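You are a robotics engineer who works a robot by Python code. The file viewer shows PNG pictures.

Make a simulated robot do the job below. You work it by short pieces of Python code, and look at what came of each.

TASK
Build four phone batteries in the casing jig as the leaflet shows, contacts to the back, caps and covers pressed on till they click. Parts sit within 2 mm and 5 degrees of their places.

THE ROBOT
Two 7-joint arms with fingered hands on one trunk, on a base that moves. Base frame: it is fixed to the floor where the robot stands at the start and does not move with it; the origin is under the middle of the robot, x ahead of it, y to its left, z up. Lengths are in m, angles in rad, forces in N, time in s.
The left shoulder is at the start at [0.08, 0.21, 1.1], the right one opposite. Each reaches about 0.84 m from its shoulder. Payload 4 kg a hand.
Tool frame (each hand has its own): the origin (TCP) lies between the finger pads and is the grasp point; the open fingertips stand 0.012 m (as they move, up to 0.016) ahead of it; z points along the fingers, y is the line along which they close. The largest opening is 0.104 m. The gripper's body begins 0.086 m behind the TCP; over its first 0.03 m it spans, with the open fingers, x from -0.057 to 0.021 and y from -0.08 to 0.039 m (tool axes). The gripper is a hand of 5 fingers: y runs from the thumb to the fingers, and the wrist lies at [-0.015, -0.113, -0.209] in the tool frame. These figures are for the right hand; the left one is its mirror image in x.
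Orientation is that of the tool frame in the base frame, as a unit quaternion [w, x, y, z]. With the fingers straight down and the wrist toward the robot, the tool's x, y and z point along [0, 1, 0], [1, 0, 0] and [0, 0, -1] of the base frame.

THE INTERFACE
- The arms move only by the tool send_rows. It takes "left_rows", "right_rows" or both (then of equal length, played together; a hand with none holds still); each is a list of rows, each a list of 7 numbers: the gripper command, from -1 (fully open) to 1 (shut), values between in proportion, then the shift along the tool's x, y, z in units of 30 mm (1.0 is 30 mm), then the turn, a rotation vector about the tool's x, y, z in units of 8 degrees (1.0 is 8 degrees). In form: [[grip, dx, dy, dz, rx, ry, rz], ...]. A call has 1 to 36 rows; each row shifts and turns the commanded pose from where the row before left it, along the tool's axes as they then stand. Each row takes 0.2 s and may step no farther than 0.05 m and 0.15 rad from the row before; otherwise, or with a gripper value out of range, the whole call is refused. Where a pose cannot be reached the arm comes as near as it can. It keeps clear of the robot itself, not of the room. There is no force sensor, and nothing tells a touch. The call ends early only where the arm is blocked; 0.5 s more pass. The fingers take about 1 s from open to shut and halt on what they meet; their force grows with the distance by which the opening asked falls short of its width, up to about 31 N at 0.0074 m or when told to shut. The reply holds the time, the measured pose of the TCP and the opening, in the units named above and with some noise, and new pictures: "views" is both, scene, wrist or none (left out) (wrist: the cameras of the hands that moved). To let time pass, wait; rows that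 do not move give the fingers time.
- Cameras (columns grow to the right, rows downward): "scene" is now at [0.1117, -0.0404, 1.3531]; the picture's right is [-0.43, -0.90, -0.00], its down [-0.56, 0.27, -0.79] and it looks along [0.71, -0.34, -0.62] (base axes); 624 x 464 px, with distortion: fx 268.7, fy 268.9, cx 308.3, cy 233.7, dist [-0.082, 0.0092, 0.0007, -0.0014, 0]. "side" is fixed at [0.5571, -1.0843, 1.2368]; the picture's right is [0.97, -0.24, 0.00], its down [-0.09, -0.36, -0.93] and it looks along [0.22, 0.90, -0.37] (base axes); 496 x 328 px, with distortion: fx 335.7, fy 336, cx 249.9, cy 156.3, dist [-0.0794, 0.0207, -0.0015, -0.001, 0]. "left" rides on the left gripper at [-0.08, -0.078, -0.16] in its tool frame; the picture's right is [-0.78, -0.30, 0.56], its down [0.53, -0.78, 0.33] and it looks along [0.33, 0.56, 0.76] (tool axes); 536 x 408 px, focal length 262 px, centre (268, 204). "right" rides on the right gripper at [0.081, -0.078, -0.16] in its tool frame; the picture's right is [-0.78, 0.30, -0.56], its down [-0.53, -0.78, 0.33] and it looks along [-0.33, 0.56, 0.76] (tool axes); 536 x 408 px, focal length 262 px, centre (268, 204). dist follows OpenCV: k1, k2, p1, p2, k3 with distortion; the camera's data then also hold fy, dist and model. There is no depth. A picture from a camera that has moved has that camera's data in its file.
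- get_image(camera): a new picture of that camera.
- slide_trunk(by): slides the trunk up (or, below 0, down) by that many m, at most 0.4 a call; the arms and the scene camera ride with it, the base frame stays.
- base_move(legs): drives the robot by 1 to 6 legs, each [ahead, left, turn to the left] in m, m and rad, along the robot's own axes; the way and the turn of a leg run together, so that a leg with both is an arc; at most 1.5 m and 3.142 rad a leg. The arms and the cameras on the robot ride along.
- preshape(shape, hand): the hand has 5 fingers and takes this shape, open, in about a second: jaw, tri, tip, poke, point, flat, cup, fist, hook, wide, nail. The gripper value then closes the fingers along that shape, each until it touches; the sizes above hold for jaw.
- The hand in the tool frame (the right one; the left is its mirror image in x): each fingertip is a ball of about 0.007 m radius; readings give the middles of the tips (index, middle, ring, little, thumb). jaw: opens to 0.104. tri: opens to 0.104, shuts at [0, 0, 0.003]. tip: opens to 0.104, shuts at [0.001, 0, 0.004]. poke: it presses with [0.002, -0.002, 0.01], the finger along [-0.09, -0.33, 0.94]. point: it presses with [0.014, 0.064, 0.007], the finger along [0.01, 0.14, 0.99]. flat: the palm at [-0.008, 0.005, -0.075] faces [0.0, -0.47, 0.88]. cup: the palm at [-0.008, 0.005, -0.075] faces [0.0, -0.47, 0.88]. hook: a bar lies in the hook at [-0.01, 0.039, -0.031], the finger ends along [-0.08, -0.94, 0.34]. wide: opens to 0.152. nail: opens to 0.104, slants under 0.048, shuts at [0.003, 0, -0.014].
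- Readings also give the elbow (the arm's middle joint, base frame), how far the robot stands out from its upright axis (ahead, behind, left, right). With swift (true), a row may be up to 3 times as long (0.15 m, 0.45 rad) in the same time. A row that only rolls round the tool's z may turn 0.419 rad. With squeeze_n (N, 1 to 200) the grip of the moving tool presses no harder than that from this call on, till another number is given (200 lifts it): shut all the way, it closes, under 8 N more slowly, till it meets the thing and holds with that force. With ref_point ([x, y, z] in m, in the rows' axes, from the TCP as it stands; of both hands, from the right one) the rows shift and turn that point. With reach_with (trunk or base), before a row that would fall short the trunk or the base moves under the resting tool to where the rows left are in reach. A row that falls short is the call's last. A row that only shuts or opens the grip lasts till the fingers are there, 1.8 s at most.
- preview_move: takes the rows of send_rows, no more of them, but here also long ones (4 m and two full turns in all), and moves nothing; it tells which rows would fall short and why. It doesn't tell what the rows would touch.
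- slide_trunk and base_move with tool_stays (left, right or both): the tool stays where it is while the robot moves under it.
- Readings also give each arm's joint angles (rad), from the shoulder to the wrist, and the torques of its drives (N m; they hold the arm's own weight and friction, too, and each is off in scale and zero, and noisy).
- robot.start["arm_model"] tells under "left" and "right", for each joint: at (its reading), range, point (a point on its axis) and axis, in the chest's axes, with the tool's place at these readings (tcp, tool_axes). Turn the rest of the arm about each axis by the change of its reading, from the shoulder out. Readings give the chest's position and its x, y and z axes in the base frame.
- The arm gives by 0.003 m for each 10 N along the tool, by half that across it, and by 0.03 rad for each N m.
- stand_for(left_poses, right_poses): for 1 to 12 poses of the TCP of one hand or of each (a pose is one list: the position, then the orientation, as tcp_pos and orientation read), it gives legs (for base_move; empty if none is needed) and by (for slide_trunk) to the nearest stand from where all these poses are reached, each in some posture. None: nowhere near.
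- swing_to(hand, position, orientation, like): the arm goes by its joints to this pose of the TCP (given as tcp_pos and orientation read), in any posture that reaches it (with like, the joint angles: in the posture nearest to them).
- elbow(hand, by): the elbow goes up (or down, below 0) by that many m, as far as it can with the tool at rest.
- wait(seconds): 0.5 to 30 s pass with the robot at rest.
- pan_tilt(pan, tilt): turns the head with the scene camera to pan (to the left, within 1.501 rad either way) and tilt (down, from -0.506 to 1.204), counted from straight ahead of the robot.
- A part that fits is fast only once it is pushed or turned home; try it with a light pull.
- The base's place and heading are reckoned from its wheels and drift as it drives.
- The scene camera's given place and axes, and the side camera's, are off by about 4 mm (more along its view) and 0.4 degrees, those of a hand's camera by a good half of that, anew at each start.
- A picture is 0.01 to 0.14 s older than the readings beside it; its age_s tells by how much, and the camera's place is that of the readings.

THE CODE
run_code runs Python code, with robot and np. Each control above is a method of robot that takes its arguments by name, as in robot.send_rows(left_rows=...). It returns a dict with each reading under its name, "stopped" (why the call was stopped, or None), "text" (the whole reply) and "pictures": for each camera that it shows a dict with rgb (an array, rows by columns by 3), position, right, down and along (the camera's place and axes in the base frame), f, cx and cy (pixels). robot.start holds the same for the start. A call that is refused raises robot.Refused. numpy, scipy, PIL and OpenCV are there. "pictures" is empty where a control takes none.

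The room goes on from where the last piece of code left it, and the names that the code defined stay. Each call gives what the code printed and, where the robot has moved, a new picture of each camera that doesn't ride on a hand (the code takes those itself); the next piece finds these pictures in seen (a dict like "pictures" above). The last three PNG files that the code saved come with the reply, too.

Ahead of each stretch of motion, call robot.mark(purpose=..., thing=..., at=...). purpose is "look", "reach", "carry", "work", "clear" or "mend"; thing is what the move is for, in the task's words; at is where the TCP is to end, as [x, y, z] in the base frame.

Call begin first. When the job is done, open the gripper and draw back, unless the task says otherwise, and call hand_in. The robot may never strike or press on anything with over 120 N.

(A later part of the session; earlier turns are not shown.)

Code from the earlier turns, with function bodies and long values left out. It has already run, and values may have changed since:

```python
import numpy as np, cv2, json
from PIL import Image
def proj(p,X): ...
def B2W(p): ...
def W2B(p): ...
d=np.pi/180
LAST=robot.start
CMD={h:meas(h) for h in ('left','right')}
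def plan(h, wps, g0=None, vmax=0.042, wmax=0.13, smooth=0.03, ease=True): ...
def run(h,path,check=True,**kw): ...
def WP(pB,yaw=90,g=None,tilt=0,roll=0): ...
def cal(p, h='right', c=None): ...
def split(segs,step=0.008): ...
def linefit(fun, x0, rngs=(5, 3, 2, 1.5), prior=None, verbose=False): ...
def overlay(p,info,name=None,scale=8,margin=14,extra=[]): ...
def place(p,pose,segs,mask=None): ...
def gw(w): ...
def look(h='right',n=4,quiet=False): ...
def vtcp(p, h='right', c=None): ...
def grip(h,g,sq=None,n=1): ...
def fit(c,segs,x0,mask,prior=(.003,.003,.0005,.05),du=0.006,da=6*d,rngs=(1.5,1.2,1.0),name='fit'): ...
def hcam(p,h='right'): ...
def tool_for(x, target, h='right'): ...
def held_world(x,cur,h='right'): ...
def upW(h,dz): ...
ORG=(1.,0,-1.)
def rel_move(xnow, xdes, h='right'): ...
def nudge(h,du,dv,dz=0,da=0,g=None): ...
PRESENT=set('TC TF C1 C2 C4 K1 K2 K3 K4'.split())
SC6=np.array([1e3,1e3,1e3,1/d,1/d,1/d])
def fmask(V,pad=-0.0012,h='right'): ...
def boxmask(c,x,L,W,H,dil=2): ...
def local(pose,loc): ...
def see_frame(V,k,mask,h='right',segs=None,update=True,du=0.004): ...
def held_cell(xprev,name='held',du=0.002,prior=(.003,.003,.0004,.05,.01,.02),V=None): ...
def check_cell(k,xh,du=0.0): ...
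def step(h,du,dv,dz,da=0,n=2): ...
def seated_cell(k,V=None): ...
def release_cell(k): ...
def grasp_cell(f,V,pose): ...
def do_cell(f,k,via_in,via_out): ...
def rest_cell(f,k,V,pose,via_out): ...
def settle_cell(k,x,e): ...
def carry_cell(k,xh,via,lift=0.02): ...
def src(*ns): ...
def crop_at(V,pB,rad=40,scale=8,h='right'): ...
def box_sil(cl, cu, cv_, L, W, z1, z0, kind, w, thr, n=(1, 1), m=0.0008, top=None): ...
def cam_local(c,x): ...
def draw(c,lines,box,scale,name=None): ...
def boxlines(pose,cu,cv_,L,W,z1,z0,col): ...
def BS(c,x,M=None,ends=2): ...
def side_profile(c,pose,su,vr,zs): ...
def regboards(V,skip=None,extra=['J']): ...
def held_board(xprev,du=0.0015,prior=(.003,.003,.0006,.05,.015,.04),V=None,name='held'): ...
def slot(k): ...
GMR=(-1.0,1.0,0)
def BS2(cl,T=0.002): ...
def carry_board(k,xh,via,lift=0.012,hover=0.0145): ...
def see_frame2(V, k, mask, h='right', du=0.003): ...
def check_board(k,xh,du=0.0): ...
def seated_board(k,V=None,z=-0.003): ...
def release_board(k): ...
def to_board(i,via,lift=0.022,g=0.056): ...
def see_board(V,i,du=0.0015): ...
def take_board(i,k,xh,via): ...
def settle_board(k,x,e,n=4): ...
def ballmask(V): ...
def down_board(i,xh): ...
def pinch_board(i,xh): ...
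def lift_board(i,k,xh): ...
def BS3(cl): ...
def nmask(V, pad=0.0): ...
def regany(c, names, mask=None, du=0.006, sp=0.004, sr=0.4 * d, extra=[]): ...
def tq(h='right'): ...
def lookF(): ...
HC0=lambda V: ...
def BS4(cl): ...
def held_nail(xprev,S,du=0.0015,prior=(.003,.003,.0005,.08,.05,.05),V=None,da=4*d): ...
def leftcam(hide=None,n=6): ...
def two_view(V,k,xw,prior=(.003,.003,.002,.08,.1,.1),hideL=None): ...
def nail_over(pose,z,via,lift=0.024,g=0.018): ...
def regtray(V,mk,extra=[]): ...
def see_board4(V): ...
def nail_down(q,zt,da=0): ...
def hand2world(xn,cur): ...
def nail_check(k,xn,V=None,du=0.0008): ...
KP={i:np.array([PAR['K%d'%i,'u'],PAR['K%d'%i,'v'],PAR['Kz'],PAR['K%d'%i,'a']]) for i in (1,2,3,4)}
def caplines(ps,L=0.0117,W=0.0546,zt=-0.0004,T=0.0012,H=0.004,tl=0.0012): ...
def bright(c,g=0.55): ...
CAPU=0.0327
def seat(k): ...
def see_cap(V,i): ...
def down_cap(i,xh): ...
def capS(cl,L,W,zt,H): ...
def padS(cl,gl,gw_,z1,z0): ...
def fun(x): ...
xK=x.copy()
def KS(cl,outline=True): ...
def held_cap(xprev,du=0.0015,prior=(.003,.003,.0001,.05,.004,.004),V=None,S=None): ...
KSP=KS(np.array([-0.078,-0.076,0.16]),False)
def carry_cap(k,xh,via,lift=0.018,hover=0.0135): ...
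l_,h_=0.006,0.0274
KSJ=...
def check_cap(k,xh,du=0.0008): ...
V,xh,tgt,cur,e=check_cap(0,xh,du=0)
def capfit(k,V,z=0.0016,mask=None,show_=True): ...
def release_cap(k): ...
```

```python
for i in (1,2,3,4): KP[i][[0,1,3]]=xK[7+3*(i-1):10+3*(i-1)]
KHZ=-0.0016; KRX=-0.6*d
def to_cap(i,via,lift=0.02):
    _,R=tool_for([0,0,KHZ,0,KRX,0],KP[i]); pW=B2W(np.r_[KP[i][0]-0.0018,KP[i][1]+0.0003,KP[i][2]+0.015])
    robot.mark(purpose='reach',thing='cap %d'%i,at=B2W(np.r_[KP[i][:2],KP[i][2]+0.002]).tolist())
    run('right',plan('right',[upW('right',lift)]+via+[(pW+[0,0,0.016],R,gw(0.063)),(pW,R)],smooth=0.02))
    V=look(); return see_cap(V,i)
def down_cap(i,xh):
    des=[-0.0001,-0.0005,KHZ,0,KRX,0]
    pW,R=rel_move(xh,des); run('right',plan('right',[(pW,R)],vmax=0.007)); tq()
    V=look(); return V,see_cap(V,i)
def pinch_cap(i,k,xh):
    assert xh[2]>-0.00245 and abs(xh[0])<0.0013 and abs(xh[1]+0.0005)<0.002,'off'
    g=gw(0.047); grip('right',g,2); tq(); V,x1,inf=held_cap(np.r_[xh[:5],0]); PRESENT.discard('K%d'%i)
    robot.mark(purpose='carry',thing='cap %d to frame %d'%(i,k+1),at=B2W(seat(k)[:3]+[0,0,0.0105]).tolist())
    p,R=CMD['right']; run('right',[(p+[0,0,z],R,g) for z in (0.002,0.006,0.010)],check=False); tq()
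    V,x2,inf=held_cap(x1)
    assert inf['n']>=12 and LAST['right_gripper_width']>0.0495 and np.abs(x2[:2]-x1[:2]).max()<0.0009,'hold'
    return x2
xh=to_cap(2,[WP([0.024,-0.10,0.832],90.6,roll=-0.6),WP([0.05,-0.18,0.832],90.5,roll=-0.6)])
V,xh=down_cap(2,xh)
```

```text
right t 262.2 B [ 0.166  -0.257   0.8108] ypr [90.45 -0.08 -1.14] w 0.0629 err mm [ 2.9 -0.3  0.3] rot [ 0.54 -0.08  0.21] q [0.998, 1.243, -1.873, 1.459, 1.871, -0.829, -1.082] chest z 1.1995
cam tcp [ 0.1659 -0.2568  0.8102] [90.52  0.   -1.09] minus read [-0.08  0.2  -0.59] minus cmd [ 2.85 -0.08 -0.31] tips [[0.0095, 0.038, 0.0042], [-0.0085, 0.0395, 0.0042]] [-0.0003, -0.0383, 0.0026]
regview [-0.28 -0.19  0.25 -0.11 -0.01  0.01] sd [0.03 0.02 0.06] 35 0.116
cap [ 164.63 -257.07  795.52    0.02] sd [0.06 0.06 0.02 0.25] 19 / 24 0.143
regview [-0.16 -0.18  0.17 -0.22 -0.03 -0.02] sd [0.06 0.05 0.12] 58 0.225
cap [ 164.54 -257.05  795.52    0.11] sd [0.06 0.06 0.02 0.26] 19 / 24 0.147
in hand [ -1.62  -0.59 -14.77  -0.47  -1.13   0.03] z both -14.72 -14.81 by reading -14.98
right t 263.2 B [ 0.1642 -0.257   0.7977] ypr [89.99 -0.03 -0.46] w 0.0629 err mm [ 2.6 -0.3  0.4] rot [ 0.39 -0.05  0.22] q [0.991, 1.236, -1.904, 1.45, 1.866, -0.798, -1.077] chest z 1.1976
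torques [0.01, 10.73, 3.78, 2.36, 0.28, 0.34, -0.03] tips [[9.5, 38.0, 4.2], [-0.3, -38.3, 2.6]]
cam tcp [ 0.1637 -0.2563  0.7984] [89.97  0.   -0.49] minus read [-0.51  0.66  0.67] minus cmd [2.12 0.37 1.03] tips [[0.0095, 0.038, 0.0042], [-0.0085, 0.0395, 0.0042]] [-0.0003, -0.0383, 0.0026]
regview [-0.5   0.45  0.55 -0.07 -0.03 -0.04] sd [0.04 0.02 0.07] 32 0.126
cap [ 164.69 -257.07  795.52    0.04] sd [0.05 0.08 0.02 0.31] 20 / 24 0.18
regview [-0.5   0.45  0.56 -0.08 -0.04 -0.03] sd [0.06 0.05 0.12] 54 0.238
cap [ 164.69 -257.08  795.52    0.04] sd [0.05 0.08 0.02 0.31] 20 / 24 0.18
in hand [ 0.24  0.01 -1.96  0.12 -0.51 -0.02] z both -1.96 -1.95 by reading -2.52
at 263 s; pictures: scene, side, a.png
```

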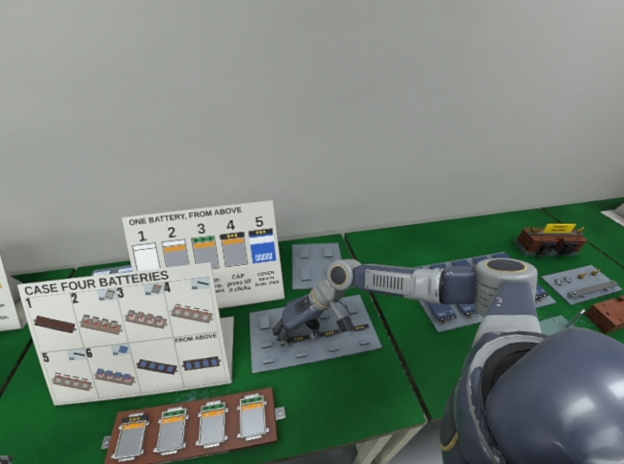

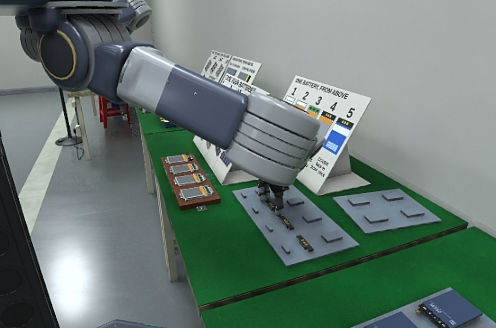

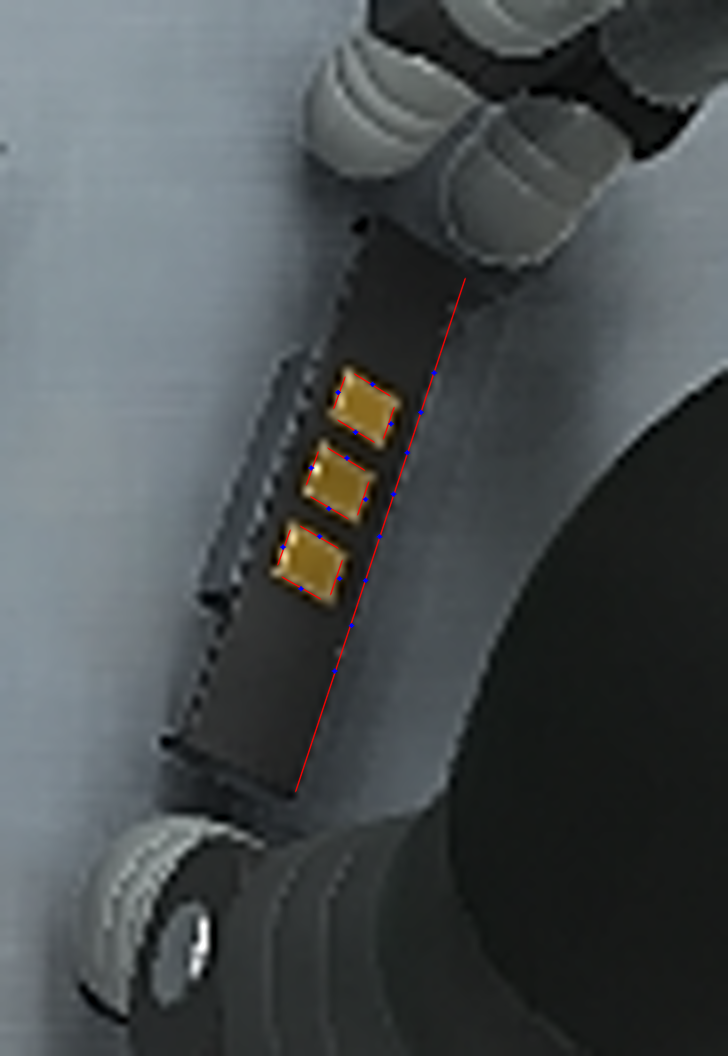

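```python
def settle_cap(k,x,e,n=3):
    zt=0.0107+x[2]
    for it in range(n+1):
        if abs(e[0])<0.0007 and abs(e[1])<0.0003 and abs(e[3])<0.9*d and e[2]-zt<0.0012: return x,e
        if it==n: break
        big_=e[2]-zt>0.002; g=0.6 if big_ else 0.75
        step('right',-0.8*e[0] if big_ or abs(e[0])>0.0005 else 0,-g*e[1],min(zt-e[2],0.0003),-e[3]*0.75 if abs(e[3])>(0.35 if big_ else 0.8)*d else 0,2 if big_ else 1)
        V,x,tgt,cur,e=check_cap(k,x,du=0.0006)
    raise RuntimeError('not centred')
xh=pinch_cap(2,1,xh)
V,xh,tgt,cur,e=carry_cap(1,xh,[WP([0.09,-0.21,0.827],90.2,roll=-0.6),WP([0.04,-0.165,0.828],90.2,roll=-0.6),WP([0.024,-0.10,0.828],90.2,roll=-0.6)],lift=0.013)
xh,e=settle_cap(1,xh,e)
```

```text
right t 264.1 B [ 0.1638 -0.2568  0.7978] ypr [89.99 -0.03 -0.46] w 0.052 err mm [ 2.2 -0.1  0.5] rot [ 0.39 -0.05  0.22] q [0.991, 1.236, -1.904, 1.45, 1.864, -0.798, -1.077] chest z 1.1976
torques [-0.41, 11.64, 4.06, 1.95, 0.3, 0.36, 0.0] tips [[8.9, 32.6, 3.7], [0.3, -34.5, 3.8]]
held [ 0.73 -0.44 -1.95 -0.22 -0.47 -0.06] sd [0.06 0.07 0.09 0.24 0.2  0.21] 20 / 24 0.133
right t 265.0 B [ 0.1639 -0.2579  0.8077] ypr [89.99 -0.03 -0.46] w 0.0503 err mm [ 2.3 -1.3  0.4] rot [ 0.39 -0.05  0.22] q [0.997, 1.253, -1.894, 1.47, 1.866, -0.808, -1.059] chest z 1.1976
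torques [0.07, 11.78, 4.73, 1.99, 0.49, 0.35, -0.07] tips [[8.8, 31.0, 3.6], [0.3, -34.5, 3.8]]
held [ 0.81 -0.74 -1.93 -1.23 -0.42 -0.13] sd [0.06 0.06 0.09 0.24 0.2  0.21] 21 / 24 0.134
right t 268.5 B [0.0272 0.0405 0.8177] ypr [91.49  0.18 -0.59] w 0.0501 err mm [ 0.4 -1.2 -0.1] rot [0.16 0.19 0.03] q [0.101, 1.206, -1.775, 1.393, 1.201, -0.661, 0.056] chest z 1.1994
held [ 1.13 -0.78 -1.93 -1.57 -0.43 -0.14] sd [0.05 0.07 0.06 0.22 0.13 0.13] 28 / 36 0.17
regview [ 0.29 -0.16 -0.46 -0.08  0.06  0.02] sd [0.03 0.05 0.1 ] 61 0.17
frame 1 off nest [ 0.22  0.03  1.26 -0.02] -> [ 0.21  0.02  1.28 -0.02] 94 0.135
cap - seat [-1.03 -1.03 13.62 -0.29] tcp over rim 15.56 w 0.0501
right t 269.1 B [0.03   0.0421 0.8142] ypr [91.49  0.17 -0.7 ] w 0.0501 err mm [ 2.4 -0.2  1.2] rot [0.28 0.18 0.03] q [0.094, 1.208, -1.791, 1.375, 1.213, -0.641, 0.049] chest z 1.1999
held [ 1.17 -0.77 -1.91 -1.29 -0.4  -0.22] sd [0.09 0.11 0.09 0.41 0.2  0.24] 27 / 36 0.263
regview [ 0.98  0.23 -0.11 -0.04  0.06  0.  ] sd [0.04 0.06 0.14] 60 0.207
frame 1 off nest [ 0.27  0.1   0.99 -0.05] -> [ 0.22  0.    1.19 -0.05] 93 0.123
cap - seat [0.34 0.48 9.6  0.04] tcp over rim 11.52 w 0.0501
right t 269.6 B [0.0288 0.0413 0.8122] ypr [91.49  0.17 -0.7 ] w 0.0501 err mm [ 1.2 -0.6  0. ] rot [0.28 0.18 0.03] q [0.094, 1.206, -1.792, 1.377, 1.208, -0.641, 0.052] chest z 1.1998
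held [ 1.15 -0.78 -1.91 -1.15 -0.37 -0.24] sd [0.05 0.06 0.05 0.2  0.11 0.11] 20 / 36 0.146
regview [ 0.48 -0.1  -0.53  0.    0.06  0.02] sd [0.04 0.06 0.13] 59 0.203
frame 1 off nest [ 0.27  0.01  1.26 -0.04] -> [ 0.26 -0.    1.29 -0.04] 87 0.152
cap - seat [-0.22 -0.1   8.49  0.14] tcp over rim 10.41 w 0.0501
at 270 s; pictures: scene, side, a.png
```

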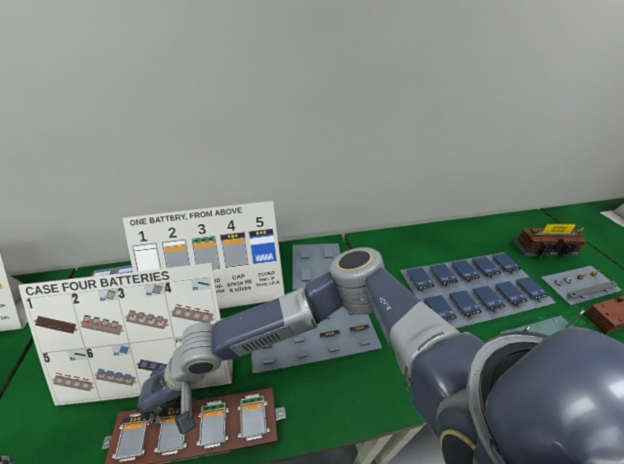

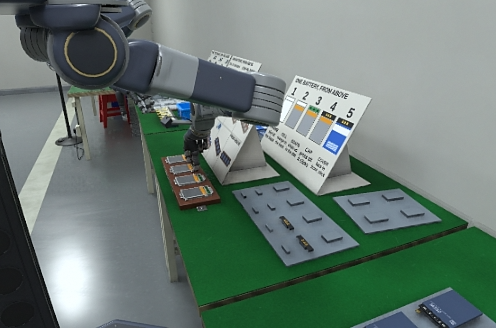

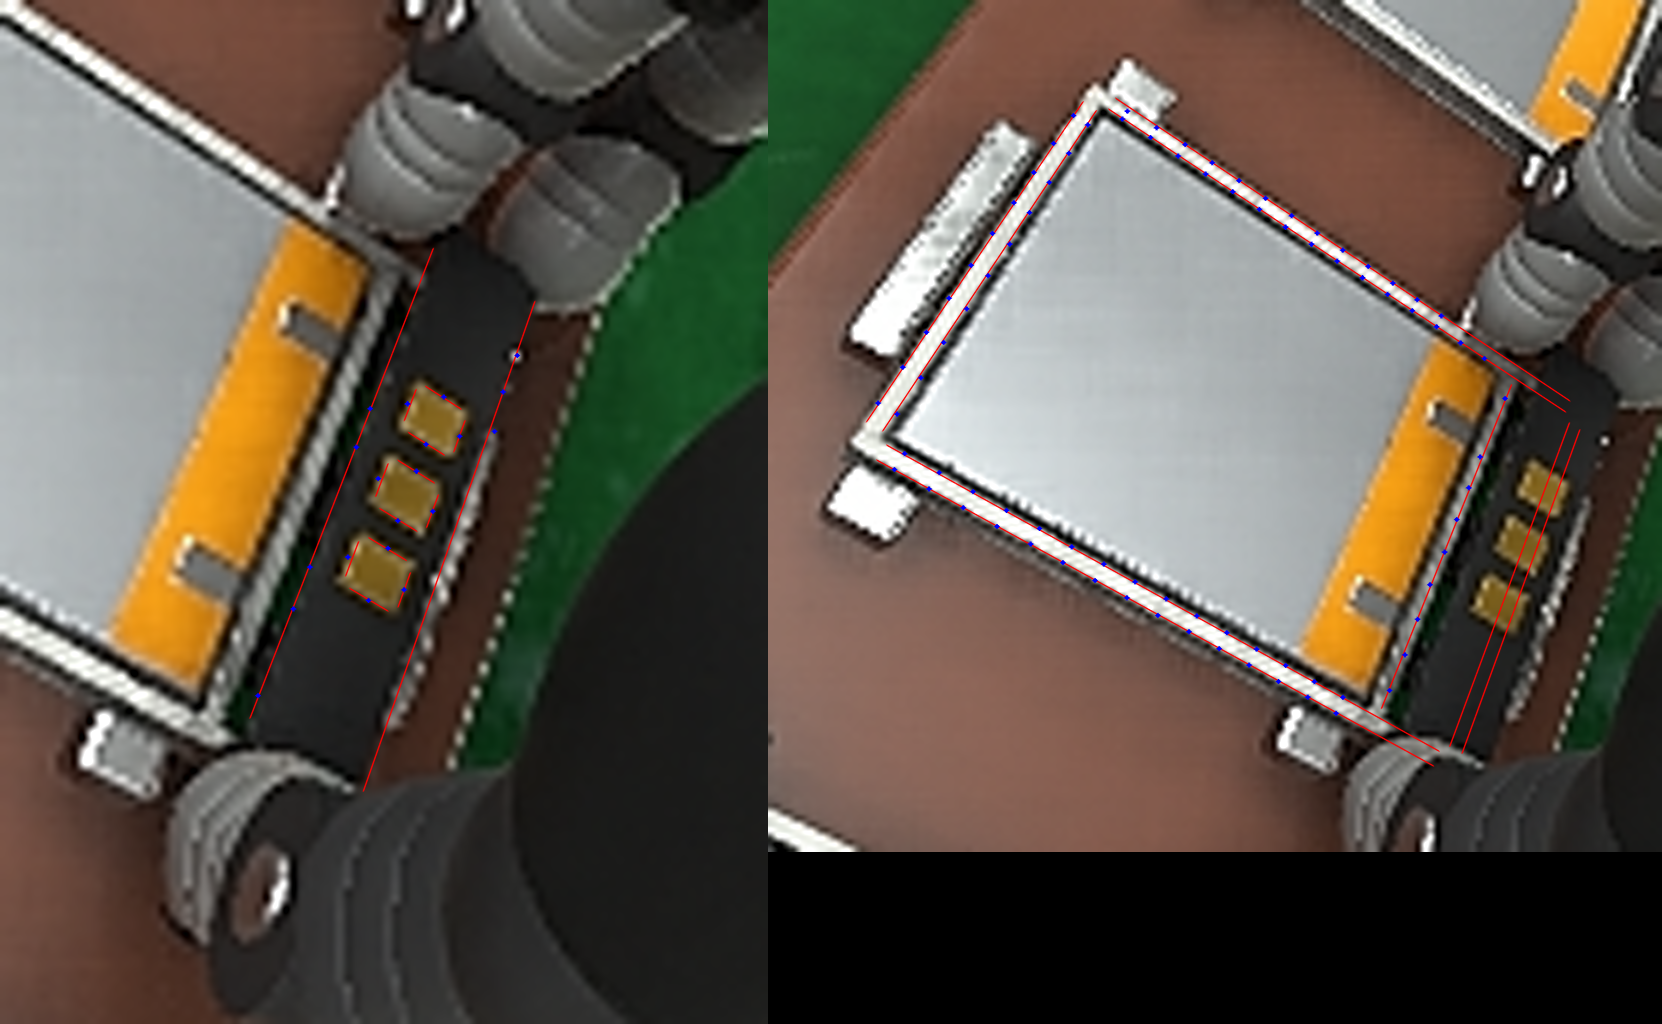

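```python
V,e1,e2,c,cl_=release_cap(1)
```

```text
right t 270.9 B [0.0288 0.0413 0.8122] ypr [91.49  0.17 -0.7 ] w 0.0643 err mm [ 1.2 -0.6  0. ] rot [0.28 0.18 0.03] q [0.094, 1.206, -1.792, 1.377, 1.208, -0.641, 0.052] chest z 1.1999
regview [ 0.49 -0.1  -0.45  0.    0.06 -0.01] sd [0.04 0.05 0.11] 64 0.194
frame 1 off nest [ 0.3  -0.01  1.26 -0.08] -> [ 0.29 -0.02  1.29 -0.08] 76 0.132
regany [ 0.11 -0.3  -0.08 -0.02 -0.02 -0.02] sd [0.16 0.17 0.15 0.03 0.03 0.04] 128 0.099
cap [ 30.05  41.22 803.99   0.46] sd [0.17 0.1  0.03 1.25] 12 / 12 0.235
cap - seat at nominal height [0.37 0.4  1.6  0.26]
two cameras [-0.17 -0.13  2.74  0.4 ] sd [0.35 0.31 0.63 1.12] 20 0.249
at 271 s; pictures: scene, side, a.png, b.png
```

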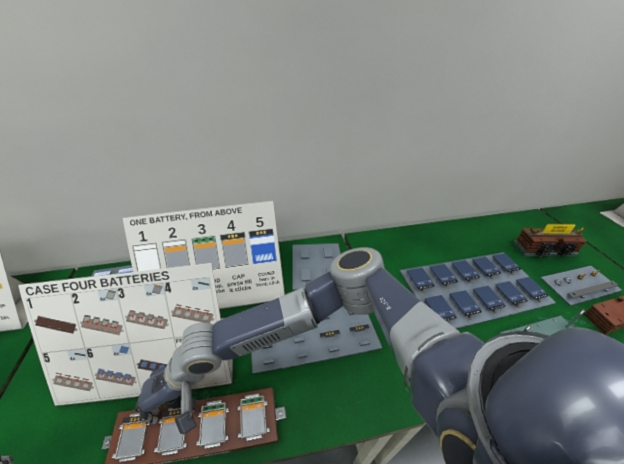

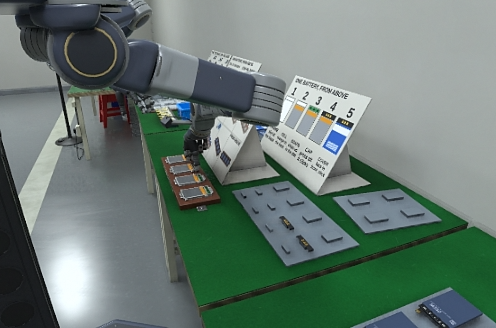

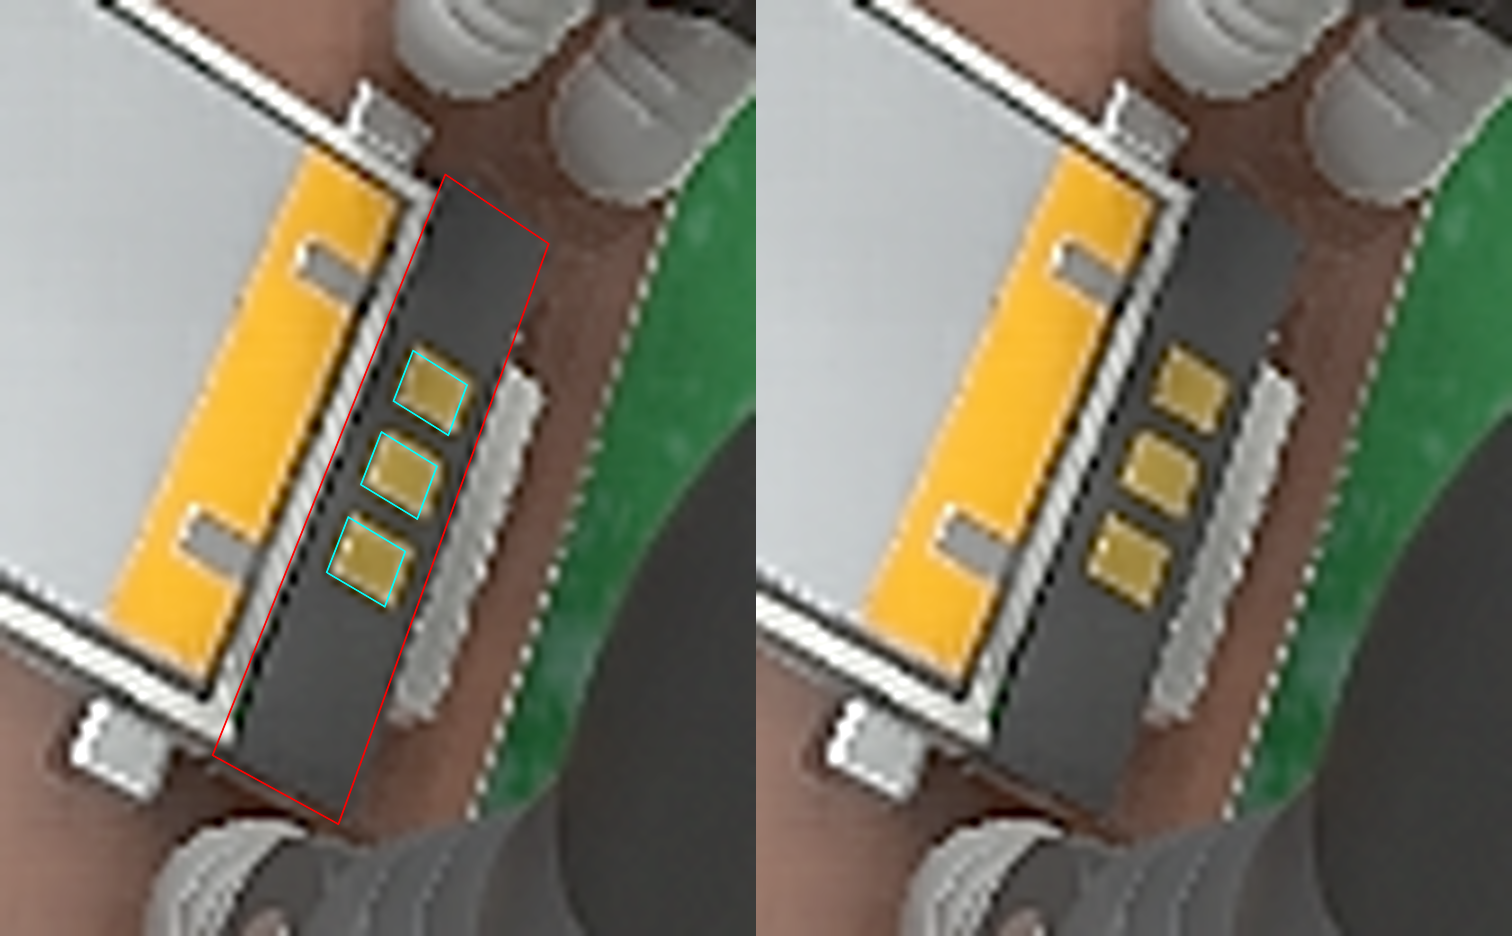

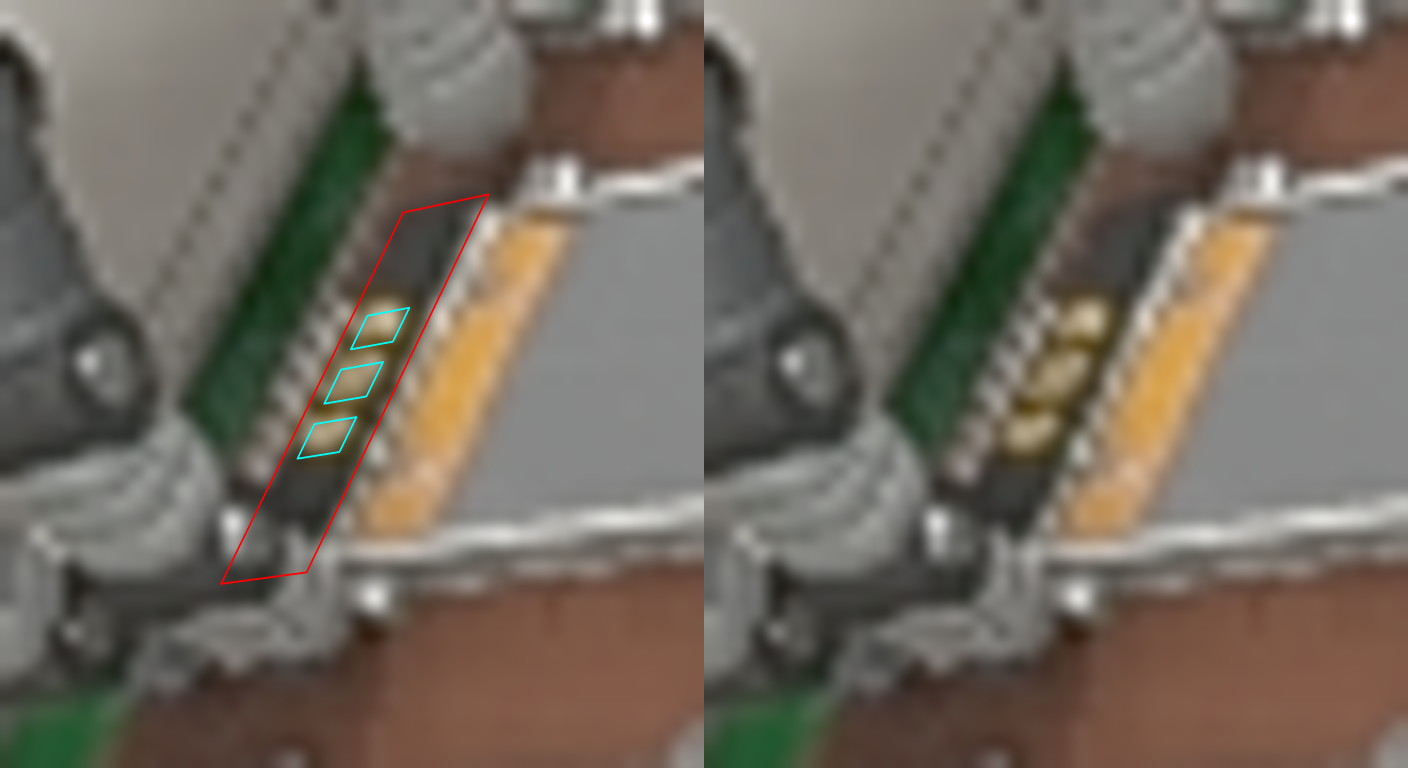

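```python
xh=to_cap(3,[WP([0.026,-0.10,0.832],91,roll=-0.6),WP([0.06,-0.21,0.832],90.5,roll=-0.6)])
V,xh=down_cap(3,xh)
xh=pinch_cap(3,2,xh)
V,xh,tgt,cur,e=carry_cap(2,xh,[WP([0.085,-0.24,0.827],90.4,roll=-0.6),WP([0.04,-0.165,0.828],90.6,roll=-0.6),WP([0.026,-0.10,0.828],90.8,roll=-0.6)],lift=0.013)
xh,e=settle_cap(2,xh,e)
```

```text
right t 273.8 B [ 0.1664 -0.341   0.8091] ypr [89.99  0.17 -0.82] w 0.0647 err mm [ 3.   0.6 -1.4] rot [ 0.22  0.18 -0.19] q [1.197, 1.251, -1.883, 1.428, 1.962, -0.946, -1.309] chest z 1.2014
cam tcp [ 0.1665 -0.3435  0.8091] [90.11  0.21 -0.79] minus read [ 0.17 -2.44  0.  ] minus cmd [ 3.19 -1.86 -1.42] tips [[0.0091, 0.0394, 0.0042], [-0.0089, 0.0377, 0.004]] [-0.0002, -0.04, 0.0027]
regview [-0.3  -0.31  0.02 -0.08  0.02 -0.01] sd [0.03 0.02 0.06] 41 0.075
cap [ 165.28 -341.99  795.52    0.76] sd [0.06 0.06 0.02 0.25] 20 / 24 0.147
regview [-0.22 -0.3   0.   -0.18  0.01 -0.04] sd [0.06 0.04 0.12] 52 0.213
cap [ 165.2  -341.99  795.52    0.86] sd [0.06 0.06 0.02 0.25] 20 / 24 0.148
in hand [ -1.42  -0.23 -13.58   0.2   -0.79  -0.22] z both -13.57 -13.58 by reading -13.58
right t 274.7 B [ 0.1657 -0.3407  0.7974] ypr [90.68 -0.38 -0.55] w 0.0645 err mm [ 3.7  0.5 -1.1] rot [ 0.14 -0.17  0.29] q [1.19, 1.241, -1.908, 1.415, 1.962, -0.922, -1.333] chest z 1.1988
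torques [-0.65, 10.13, 3.04, 1.43, 0.22, 0.3, -0.01] tips [[9.1, 39.4, 4.2], [-0.2, -40.0, 2.7]]
cam tcp [ 0.1639 -0.3409  0.7988] [90.67 -0.3  -0.43] minus read [-1.79 -0.18  1.41] minus cmd [1.89 0.29 0.27] tips [[0.0091, 0.0394, 0.0042], [-0.0089, 0.0377, 0.004]] [-0.0002, -0.04, 0.0027]
regview [-0.66  0.4   0.35 -0.   -0.07 -0.05] sd [0.03 0.02 0.07] 39 0.073
cap [ 165.15 -342.01  795.52    0.31] sd [0.06 0.08 0.03 0.24] 23 / 24 0.194
regview [-0.66  0.4   0.31  0.04 -0.06 -0.06] sd [0.04 0.03 0.09] 46 0.14
cap [ 165.17 -341.99  795.52    0.27] sd [0.06 0.08 0.03 0.24] 23 / 24 0.195
in hand [-0.34 -0.79 -2.24 -0.44 -0.54  0.28] z both -2.22 -2.26 by reading -2.59
right t 275.6 B [ 0.1659 -0.3416  0.7968] ypr [90.57 -0.36 -0.2 ] w 0.0537 err mm [ 3.9 -0.4 -1.7] rot [-0.21 -0.14  0.18] q [1.189, 1.243, -1.908, 1.415, 1.958, -0.923, -1.332] chest z 1.1988
torques [-0.51, 9.81, 4.06, 2.15, 0.7, 0.28, -0.1] tips [[8.7, 31.1, 3.7], [0.4, -38.3, 2.6]]
held [-0.69 -2.98 -2.23  0.16 -0.48 -0.07] sd [0.06 0.07 0.09 0.25 0.21 0.21] 20 / 24 0.136
right t 276.6 B [ 0.1646 -0.3409  0.808 ] ypr [90.57 -0.28 -0.67] w 0.0505 err mm [ 2.5  0.3 -0.5] rot [ 0.26 -0.06  0.18] q [1.199, 1.257, -1.895, 1.438, 1.962, -0.934, -1.314] chest z 1.1988
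torques [-0.79, 11.43, 4.22, 1.83, 0.56, 0.15, -0.03] tips [[6.9, 29.9, 4.1], [-0.5, -36.2, 3.1]]
held [-0.63 -2.68 -2.22  0.91 -0.46 -0.06] sd [0.07 0.07 0.1  0.26 0.22 0.22] 21 / 24 0.15
right t 279.9 B [ 0.0297 -0.0411  0.819 ] ypr [89.42  0.06 -0.92] w 0.0503 err mm [1.5 0.5 0.9] rot [0.46 0.05 0.19] q [0.398, 1.21, -1.897, 1.655, 1.089, -0.639, 0.122] chest z 1.2
held [-0.27 -2.77 -2.22 -0.11 -0.45 -0.07] sd [0.04 0.06 0.05 0.15 0.11 0.11] 29 / 36 0.149
regview [ 0.39  0.38 -0.08  0.    0.08  0.02] sd [0.03 0.04 0.1 ] 92 0.185
frame 2 off nest [-0.42  0.42  0.98 -0.15] -> [-0.47  0.33  1.19 -0.15] 94 0.088
cap - seat [-0.33 -0.59 13.91 -0.89] tcp over rim 16.17 w 0.0503
right t 280.6 B [ 0.0302 -0.0395  0.8123] ypr [89.76  0.06 -0.81] w 0.0503 err mm [ 1.7  1.8 -0.4] rot [ 0.35  0.06 -0.13] q [0.394, 1.203, -1.906, 1.637, 1.1, -0.625, 0.096] chest z 1.1999
held [-0.33 -2.77 -2.22 -0.29 -0.44 -0.08] sd [0.11 0.11 0.1  0.33 0.22 0.22] 23 / 36 0.288
regview [-0.1   0.57 -0.51 -0.07 -0.04  0.05] sd [0.03 0.05 0.12] 91 0.196
frame 2 off nest [-0.41  0.37  1.02 -0.11] -> [-0.46  0.29  1.2  -0.11] 91 0.099
cap - seat [ 0.4  -0.09  8.15 -0.61] tcp over rim 10.4 w 0.0503
at 281 s; pictures: scene, side, a.png
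```

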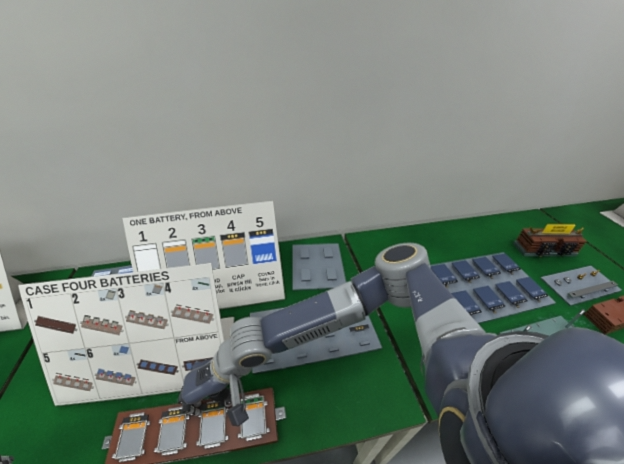

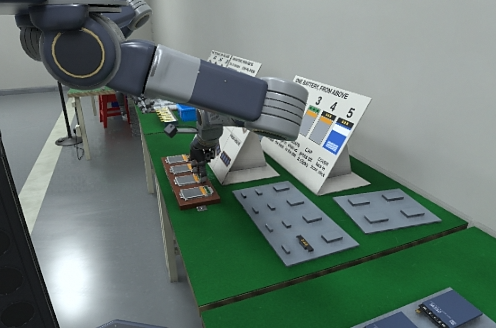

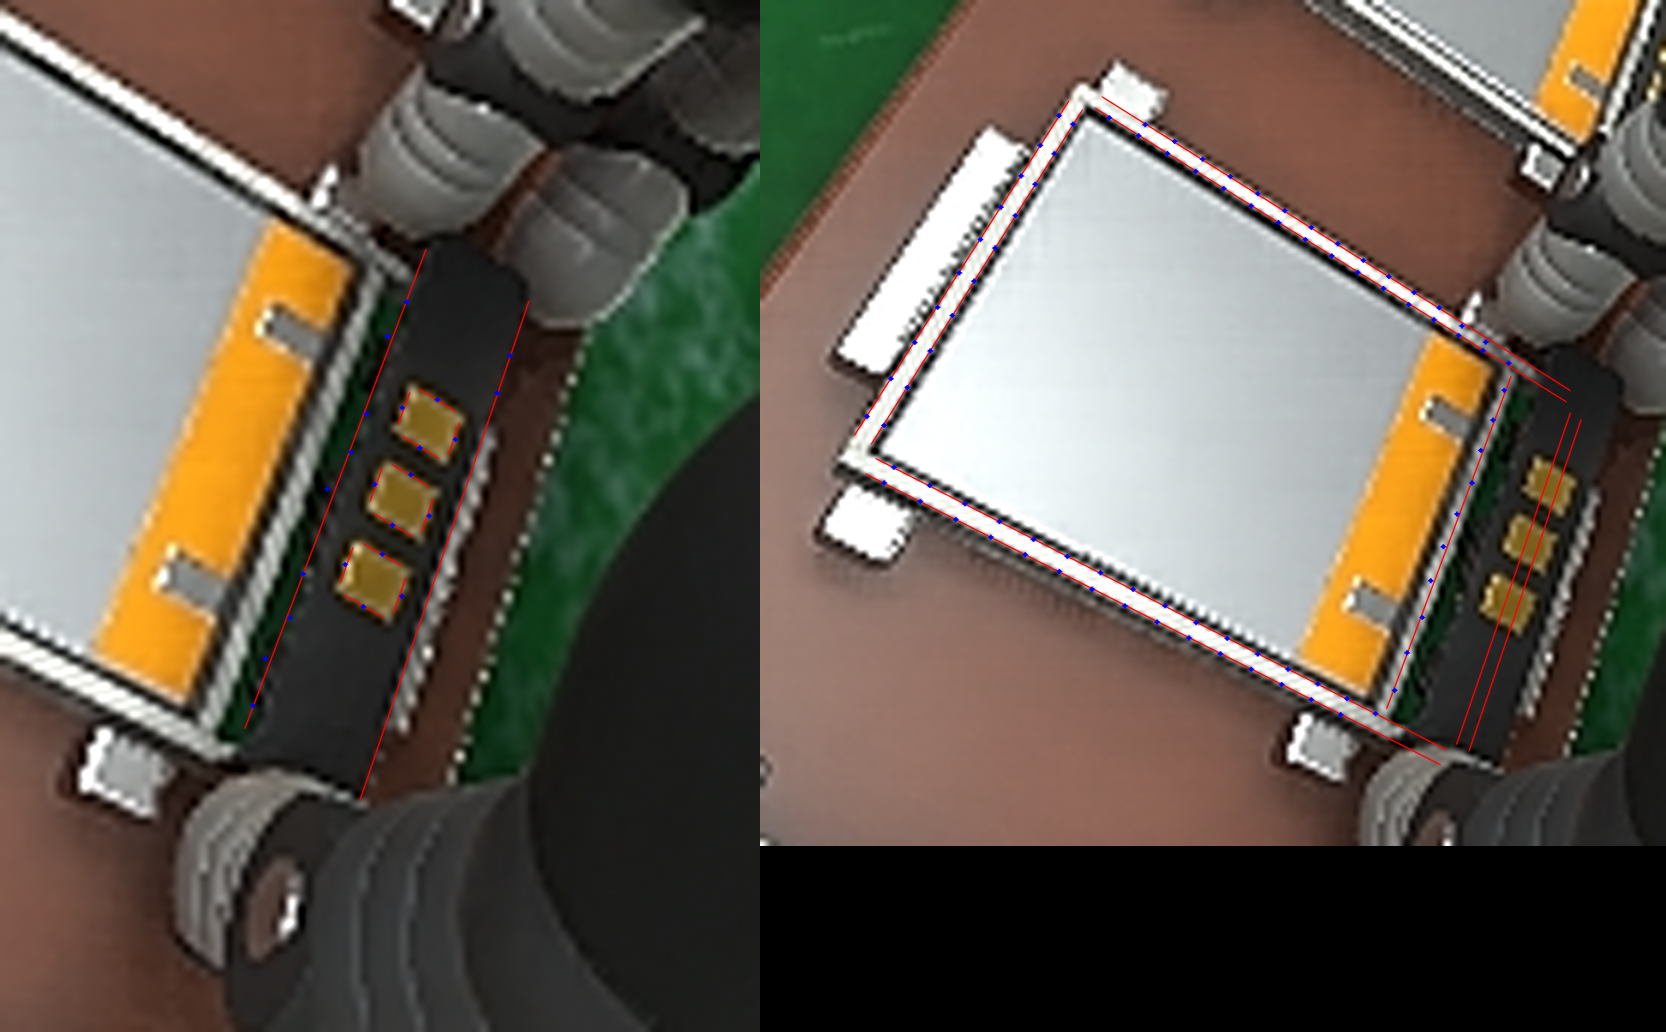

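```python
r3=release_cap(2)
```

```text
right t 281.9 B [ 0.0301 -0.0396  0.8125] ypr [89.76  0.06 -0.81] w 0.0646 err mm [ 1.6  1.7 -0.2] rot [ 0.35  0.06 -0.13] q [0.394, 1.203, -1.906, 1.637, 1.1, -0.625, 0.096] chest z 1.1999
regview [-0.13  0.54 -0.42 -0.06 -0.05  0.03] sd [0.03 0.04 0.11] 93 0.194
frame 2 off nest [-0.4   0.26  1.27 -0.16] -> [-0.41  0.25  1.29 -0.16] 79 0.106
regany [ 0.11 -0.3  -0.08 -0.02 -0.02 -0.02] sd [0.16 0.17 0.15 0.03 0.03 0.04] 128 0.099
cap [ 29.23 -43.7  803.99  -0.49] sd [0.24 0.12 0.04 1.71] 12 / 12 0.286
cap - seat at nominal height [-0.17  0.3   1.6  -0.62]
two cameras [-0.8  -0.31  2.98 -0.48] sd [0.23 0.18 0.37 1.11] 14 0.213
at 282 s; pictures: scene, side, a.png, b.png
```

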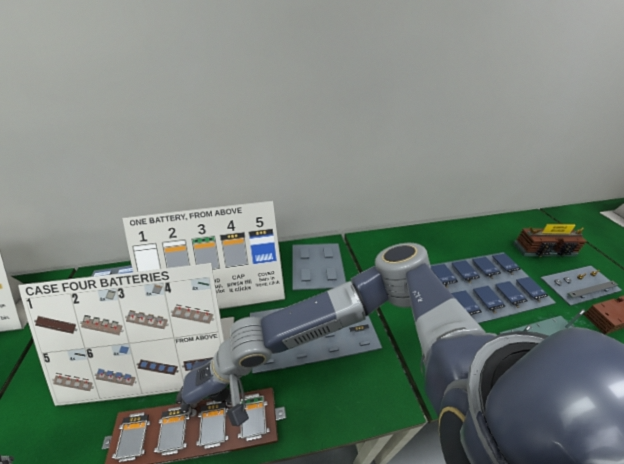

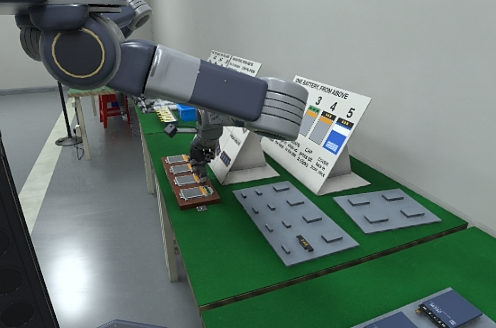

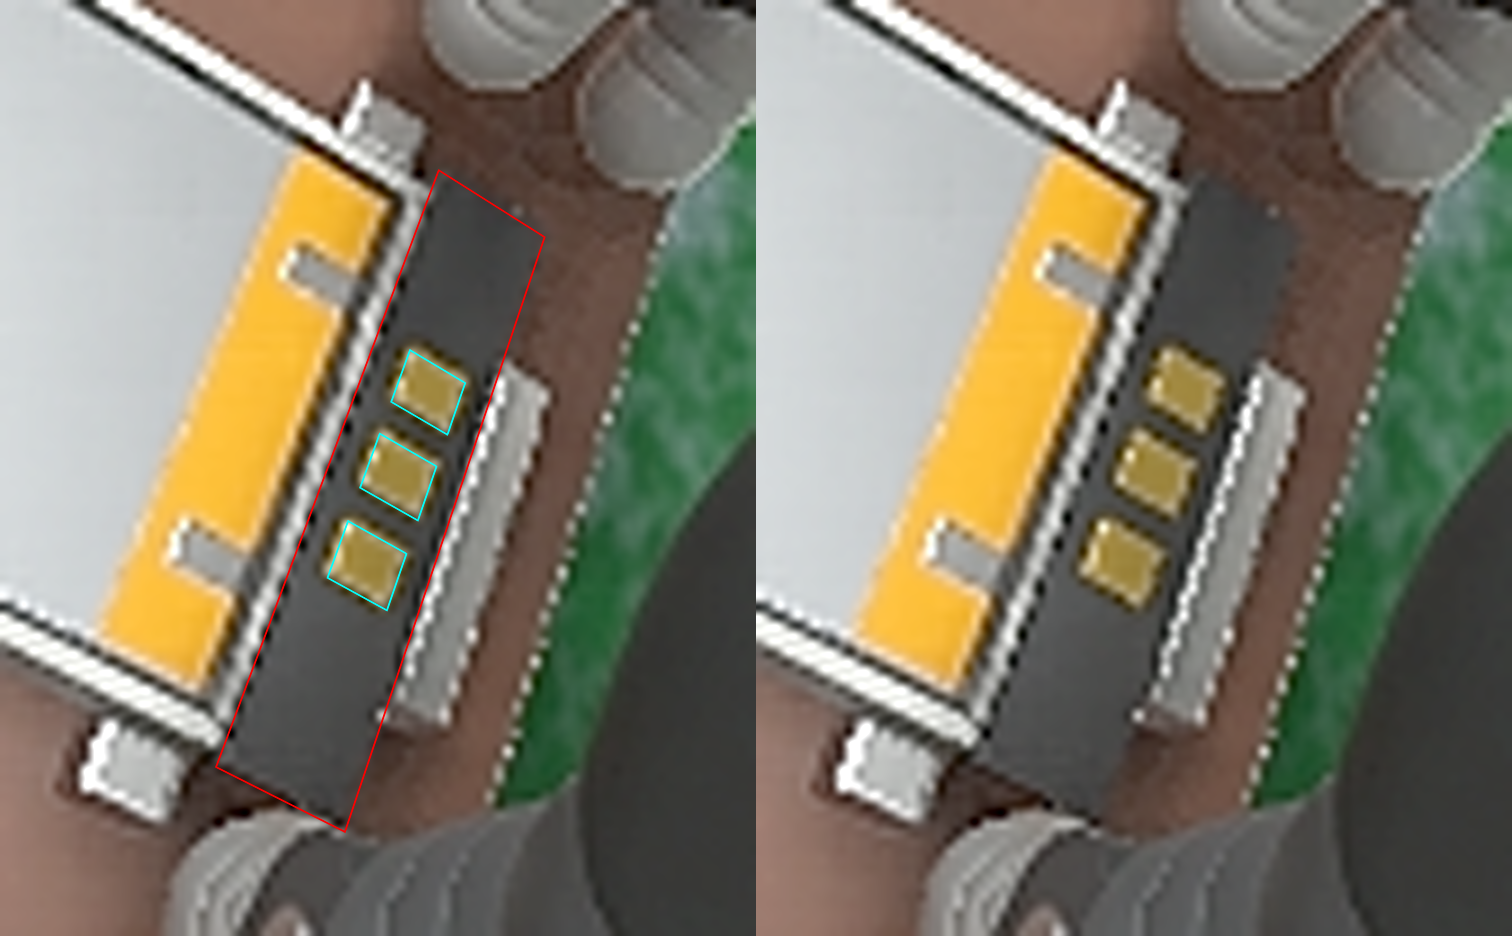

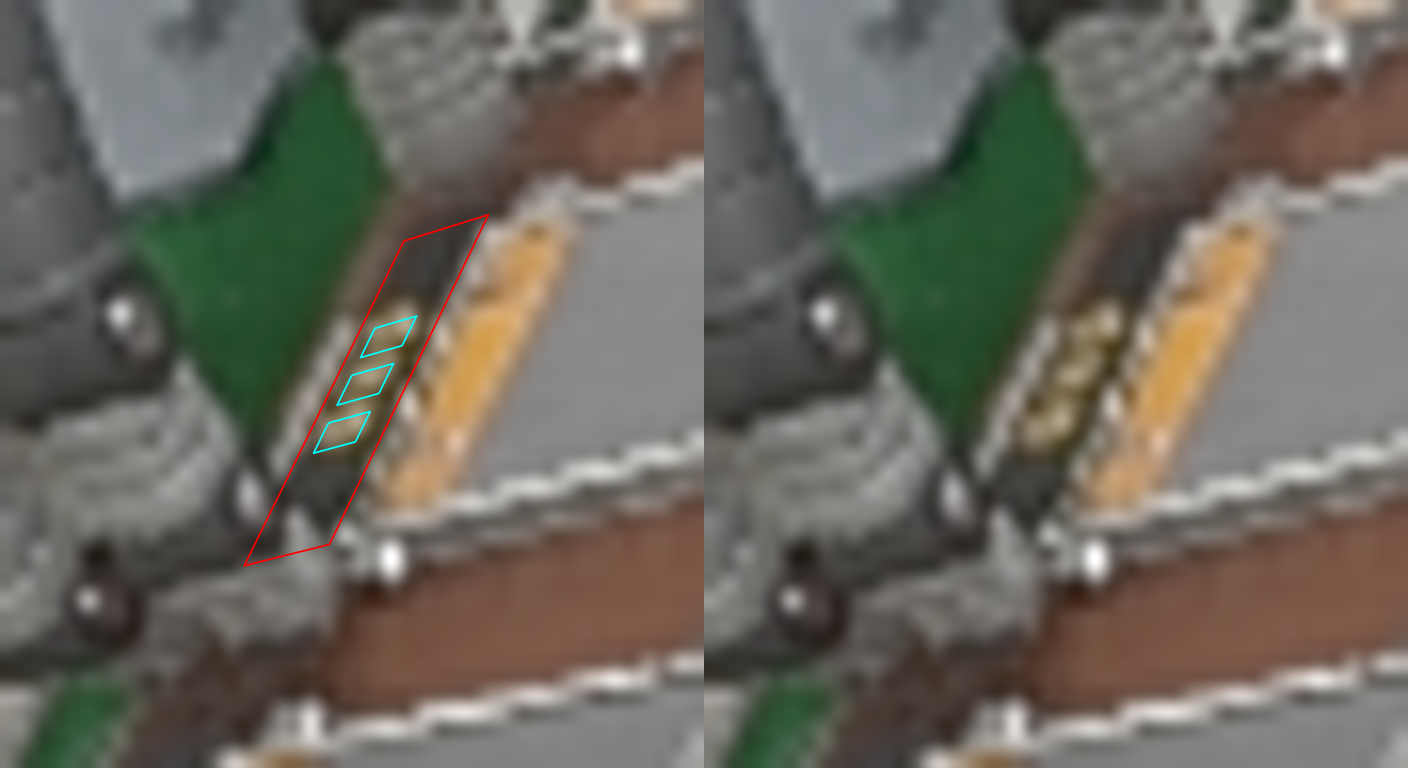

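```python
xh=to_cap(4,[WP([0.028,-0.13,0.832],90,roll=-0.6),WP([0.07,-0.26,0.832],90.3,roll=-0.6)])
```

```text
right t 284.8 B [ 0.1649 -0.4278  0.8104] ypr [90.22 -0.06 -0.8 ] w 0.0646 err mm [ 1.2 -1.2 -0.1] rot [ 0.2  -0.05 -0.12] q [1.339, 1.288, -1.895, 1.326, 2.08, -1.077, -1.557] chest z 1.2007
cam tcp [ 0.1637 -0.428   0.8107] [90.27  0.05 -0.89] minus read [-1.29 -0.19  0.27] minus cmd [-0.09 -1.41  0.15] tips [[0.0094, 0.039, 0.0041], [-0.0091, 0.0392, 0.0039]] [0.0005, -0.0404, 0.0033]
regview [-1.43  0.26  0.59 -0.1  -0.04 -0.05] sd [0.04 0.04 0.12] 40 0.07
cap [ 165.62 -427.08  795.52    0.29] sd [0.05 0.07 0.02 0.2 ] 23 / 24 0.166
regview [-1.43  0.26  0.59 -0.1  -0.04 -0.05] sd [0.04 0.04 0.12] 40 0.07
cap [ 165.62 -427.08  795.52    0.29] sd [0.05 0.07 0.02 0.2 ] 23 / 24 0.166
in hand [ -0.08   0.86 -14.44  -0.02  -0.89  -0.05] z both -14.44 -14.44 by reading -15.01
at 285 s; pictures: scene, side, a.png
```

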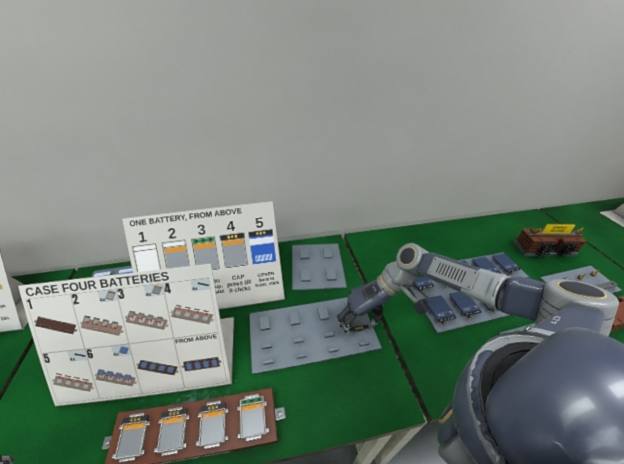

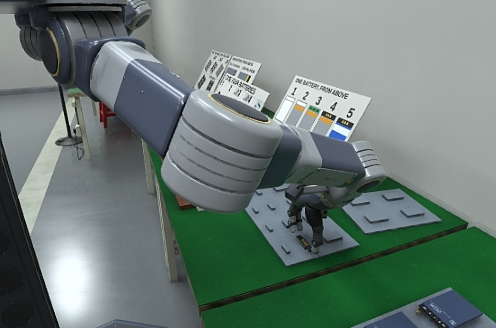

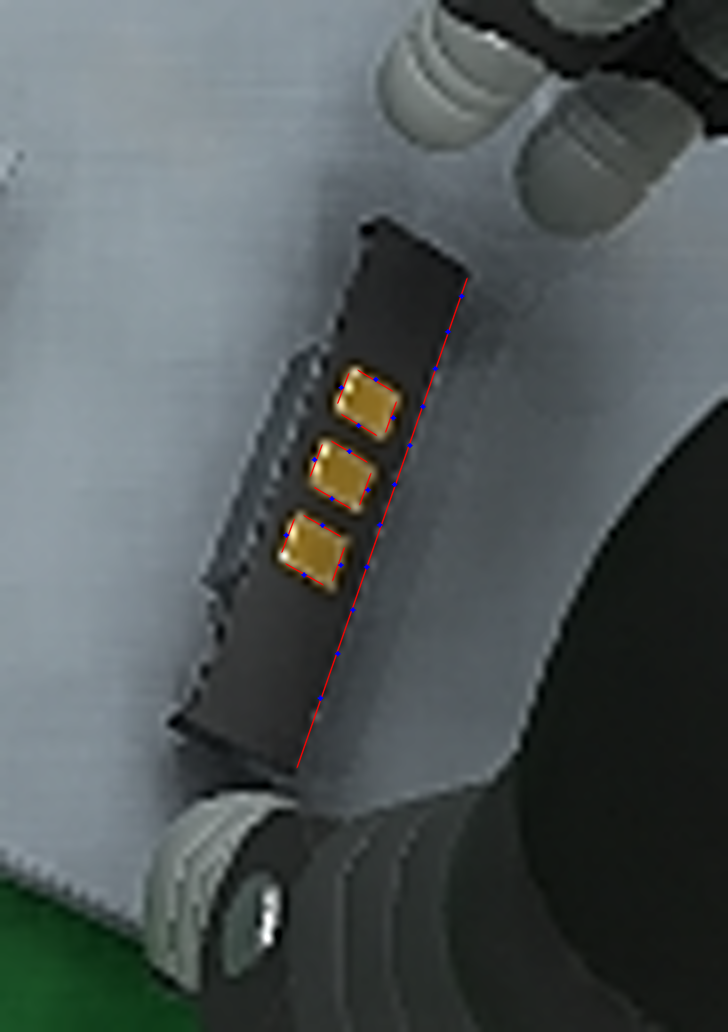

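```python
V,xh=down_cap(4,xh)
```

```text
right t 285.9 B [ 0.1663 -0.4255  0.7978] ypr [90.22 -0.17 -0.79] w 0.0649 err mm [ 2.5 -0.4  0.1] rot [ 0.48 -0.11 -0.1 ] q [1.326, 1.26, -1.901, 1.302, 2.063, -1.065, -1.567] chest z 1.2007
torques [-0.59, 11.46, 3.14, 1.86, 0.36, 0.08, -0.04] tips [[9.4, 39.0, 4.1], [0.5, -40.4, 3.3]]
cam tcp [ 0.1663 -0.427   0.7969] [90.19 -0.05 -0.7 ] minus read [-0.   -1.56 -0.87] minus cmd [ 2.51 -1.93 -0.76] tips [[0.0094, 0.039, 0.0041], [-0.0091, 0.0392, 0.0039]] [0.0005, -0.0404, 0.0033]
regview [-0.35 -0.56 -0.31 -0.06 -0.02 -0.06] sd [0.03 0.04 0.11] 41 0.096
cap [ 165.64 -427.11  795.52    0.21] sd [0.03 0.04 0.01 0.1 ] 23 / 24 0.074
regview [-0.35 -0.56 -0.31 -0.06 -0.02 -0.06] sd [0.03 0.04 0.11] 41 0.096
cap [ 165.64 -427.11  795.52    0.21] sd [0.03 0.04 0.01 0.1 ] 23 / 24 0.074
in hand [-0.98 -1.44 -2.14  0.03 -0.76  0.04] z both -2.14 -2.14 by reading -1.85
at 286 s; pictures: scene, side, a.png
```

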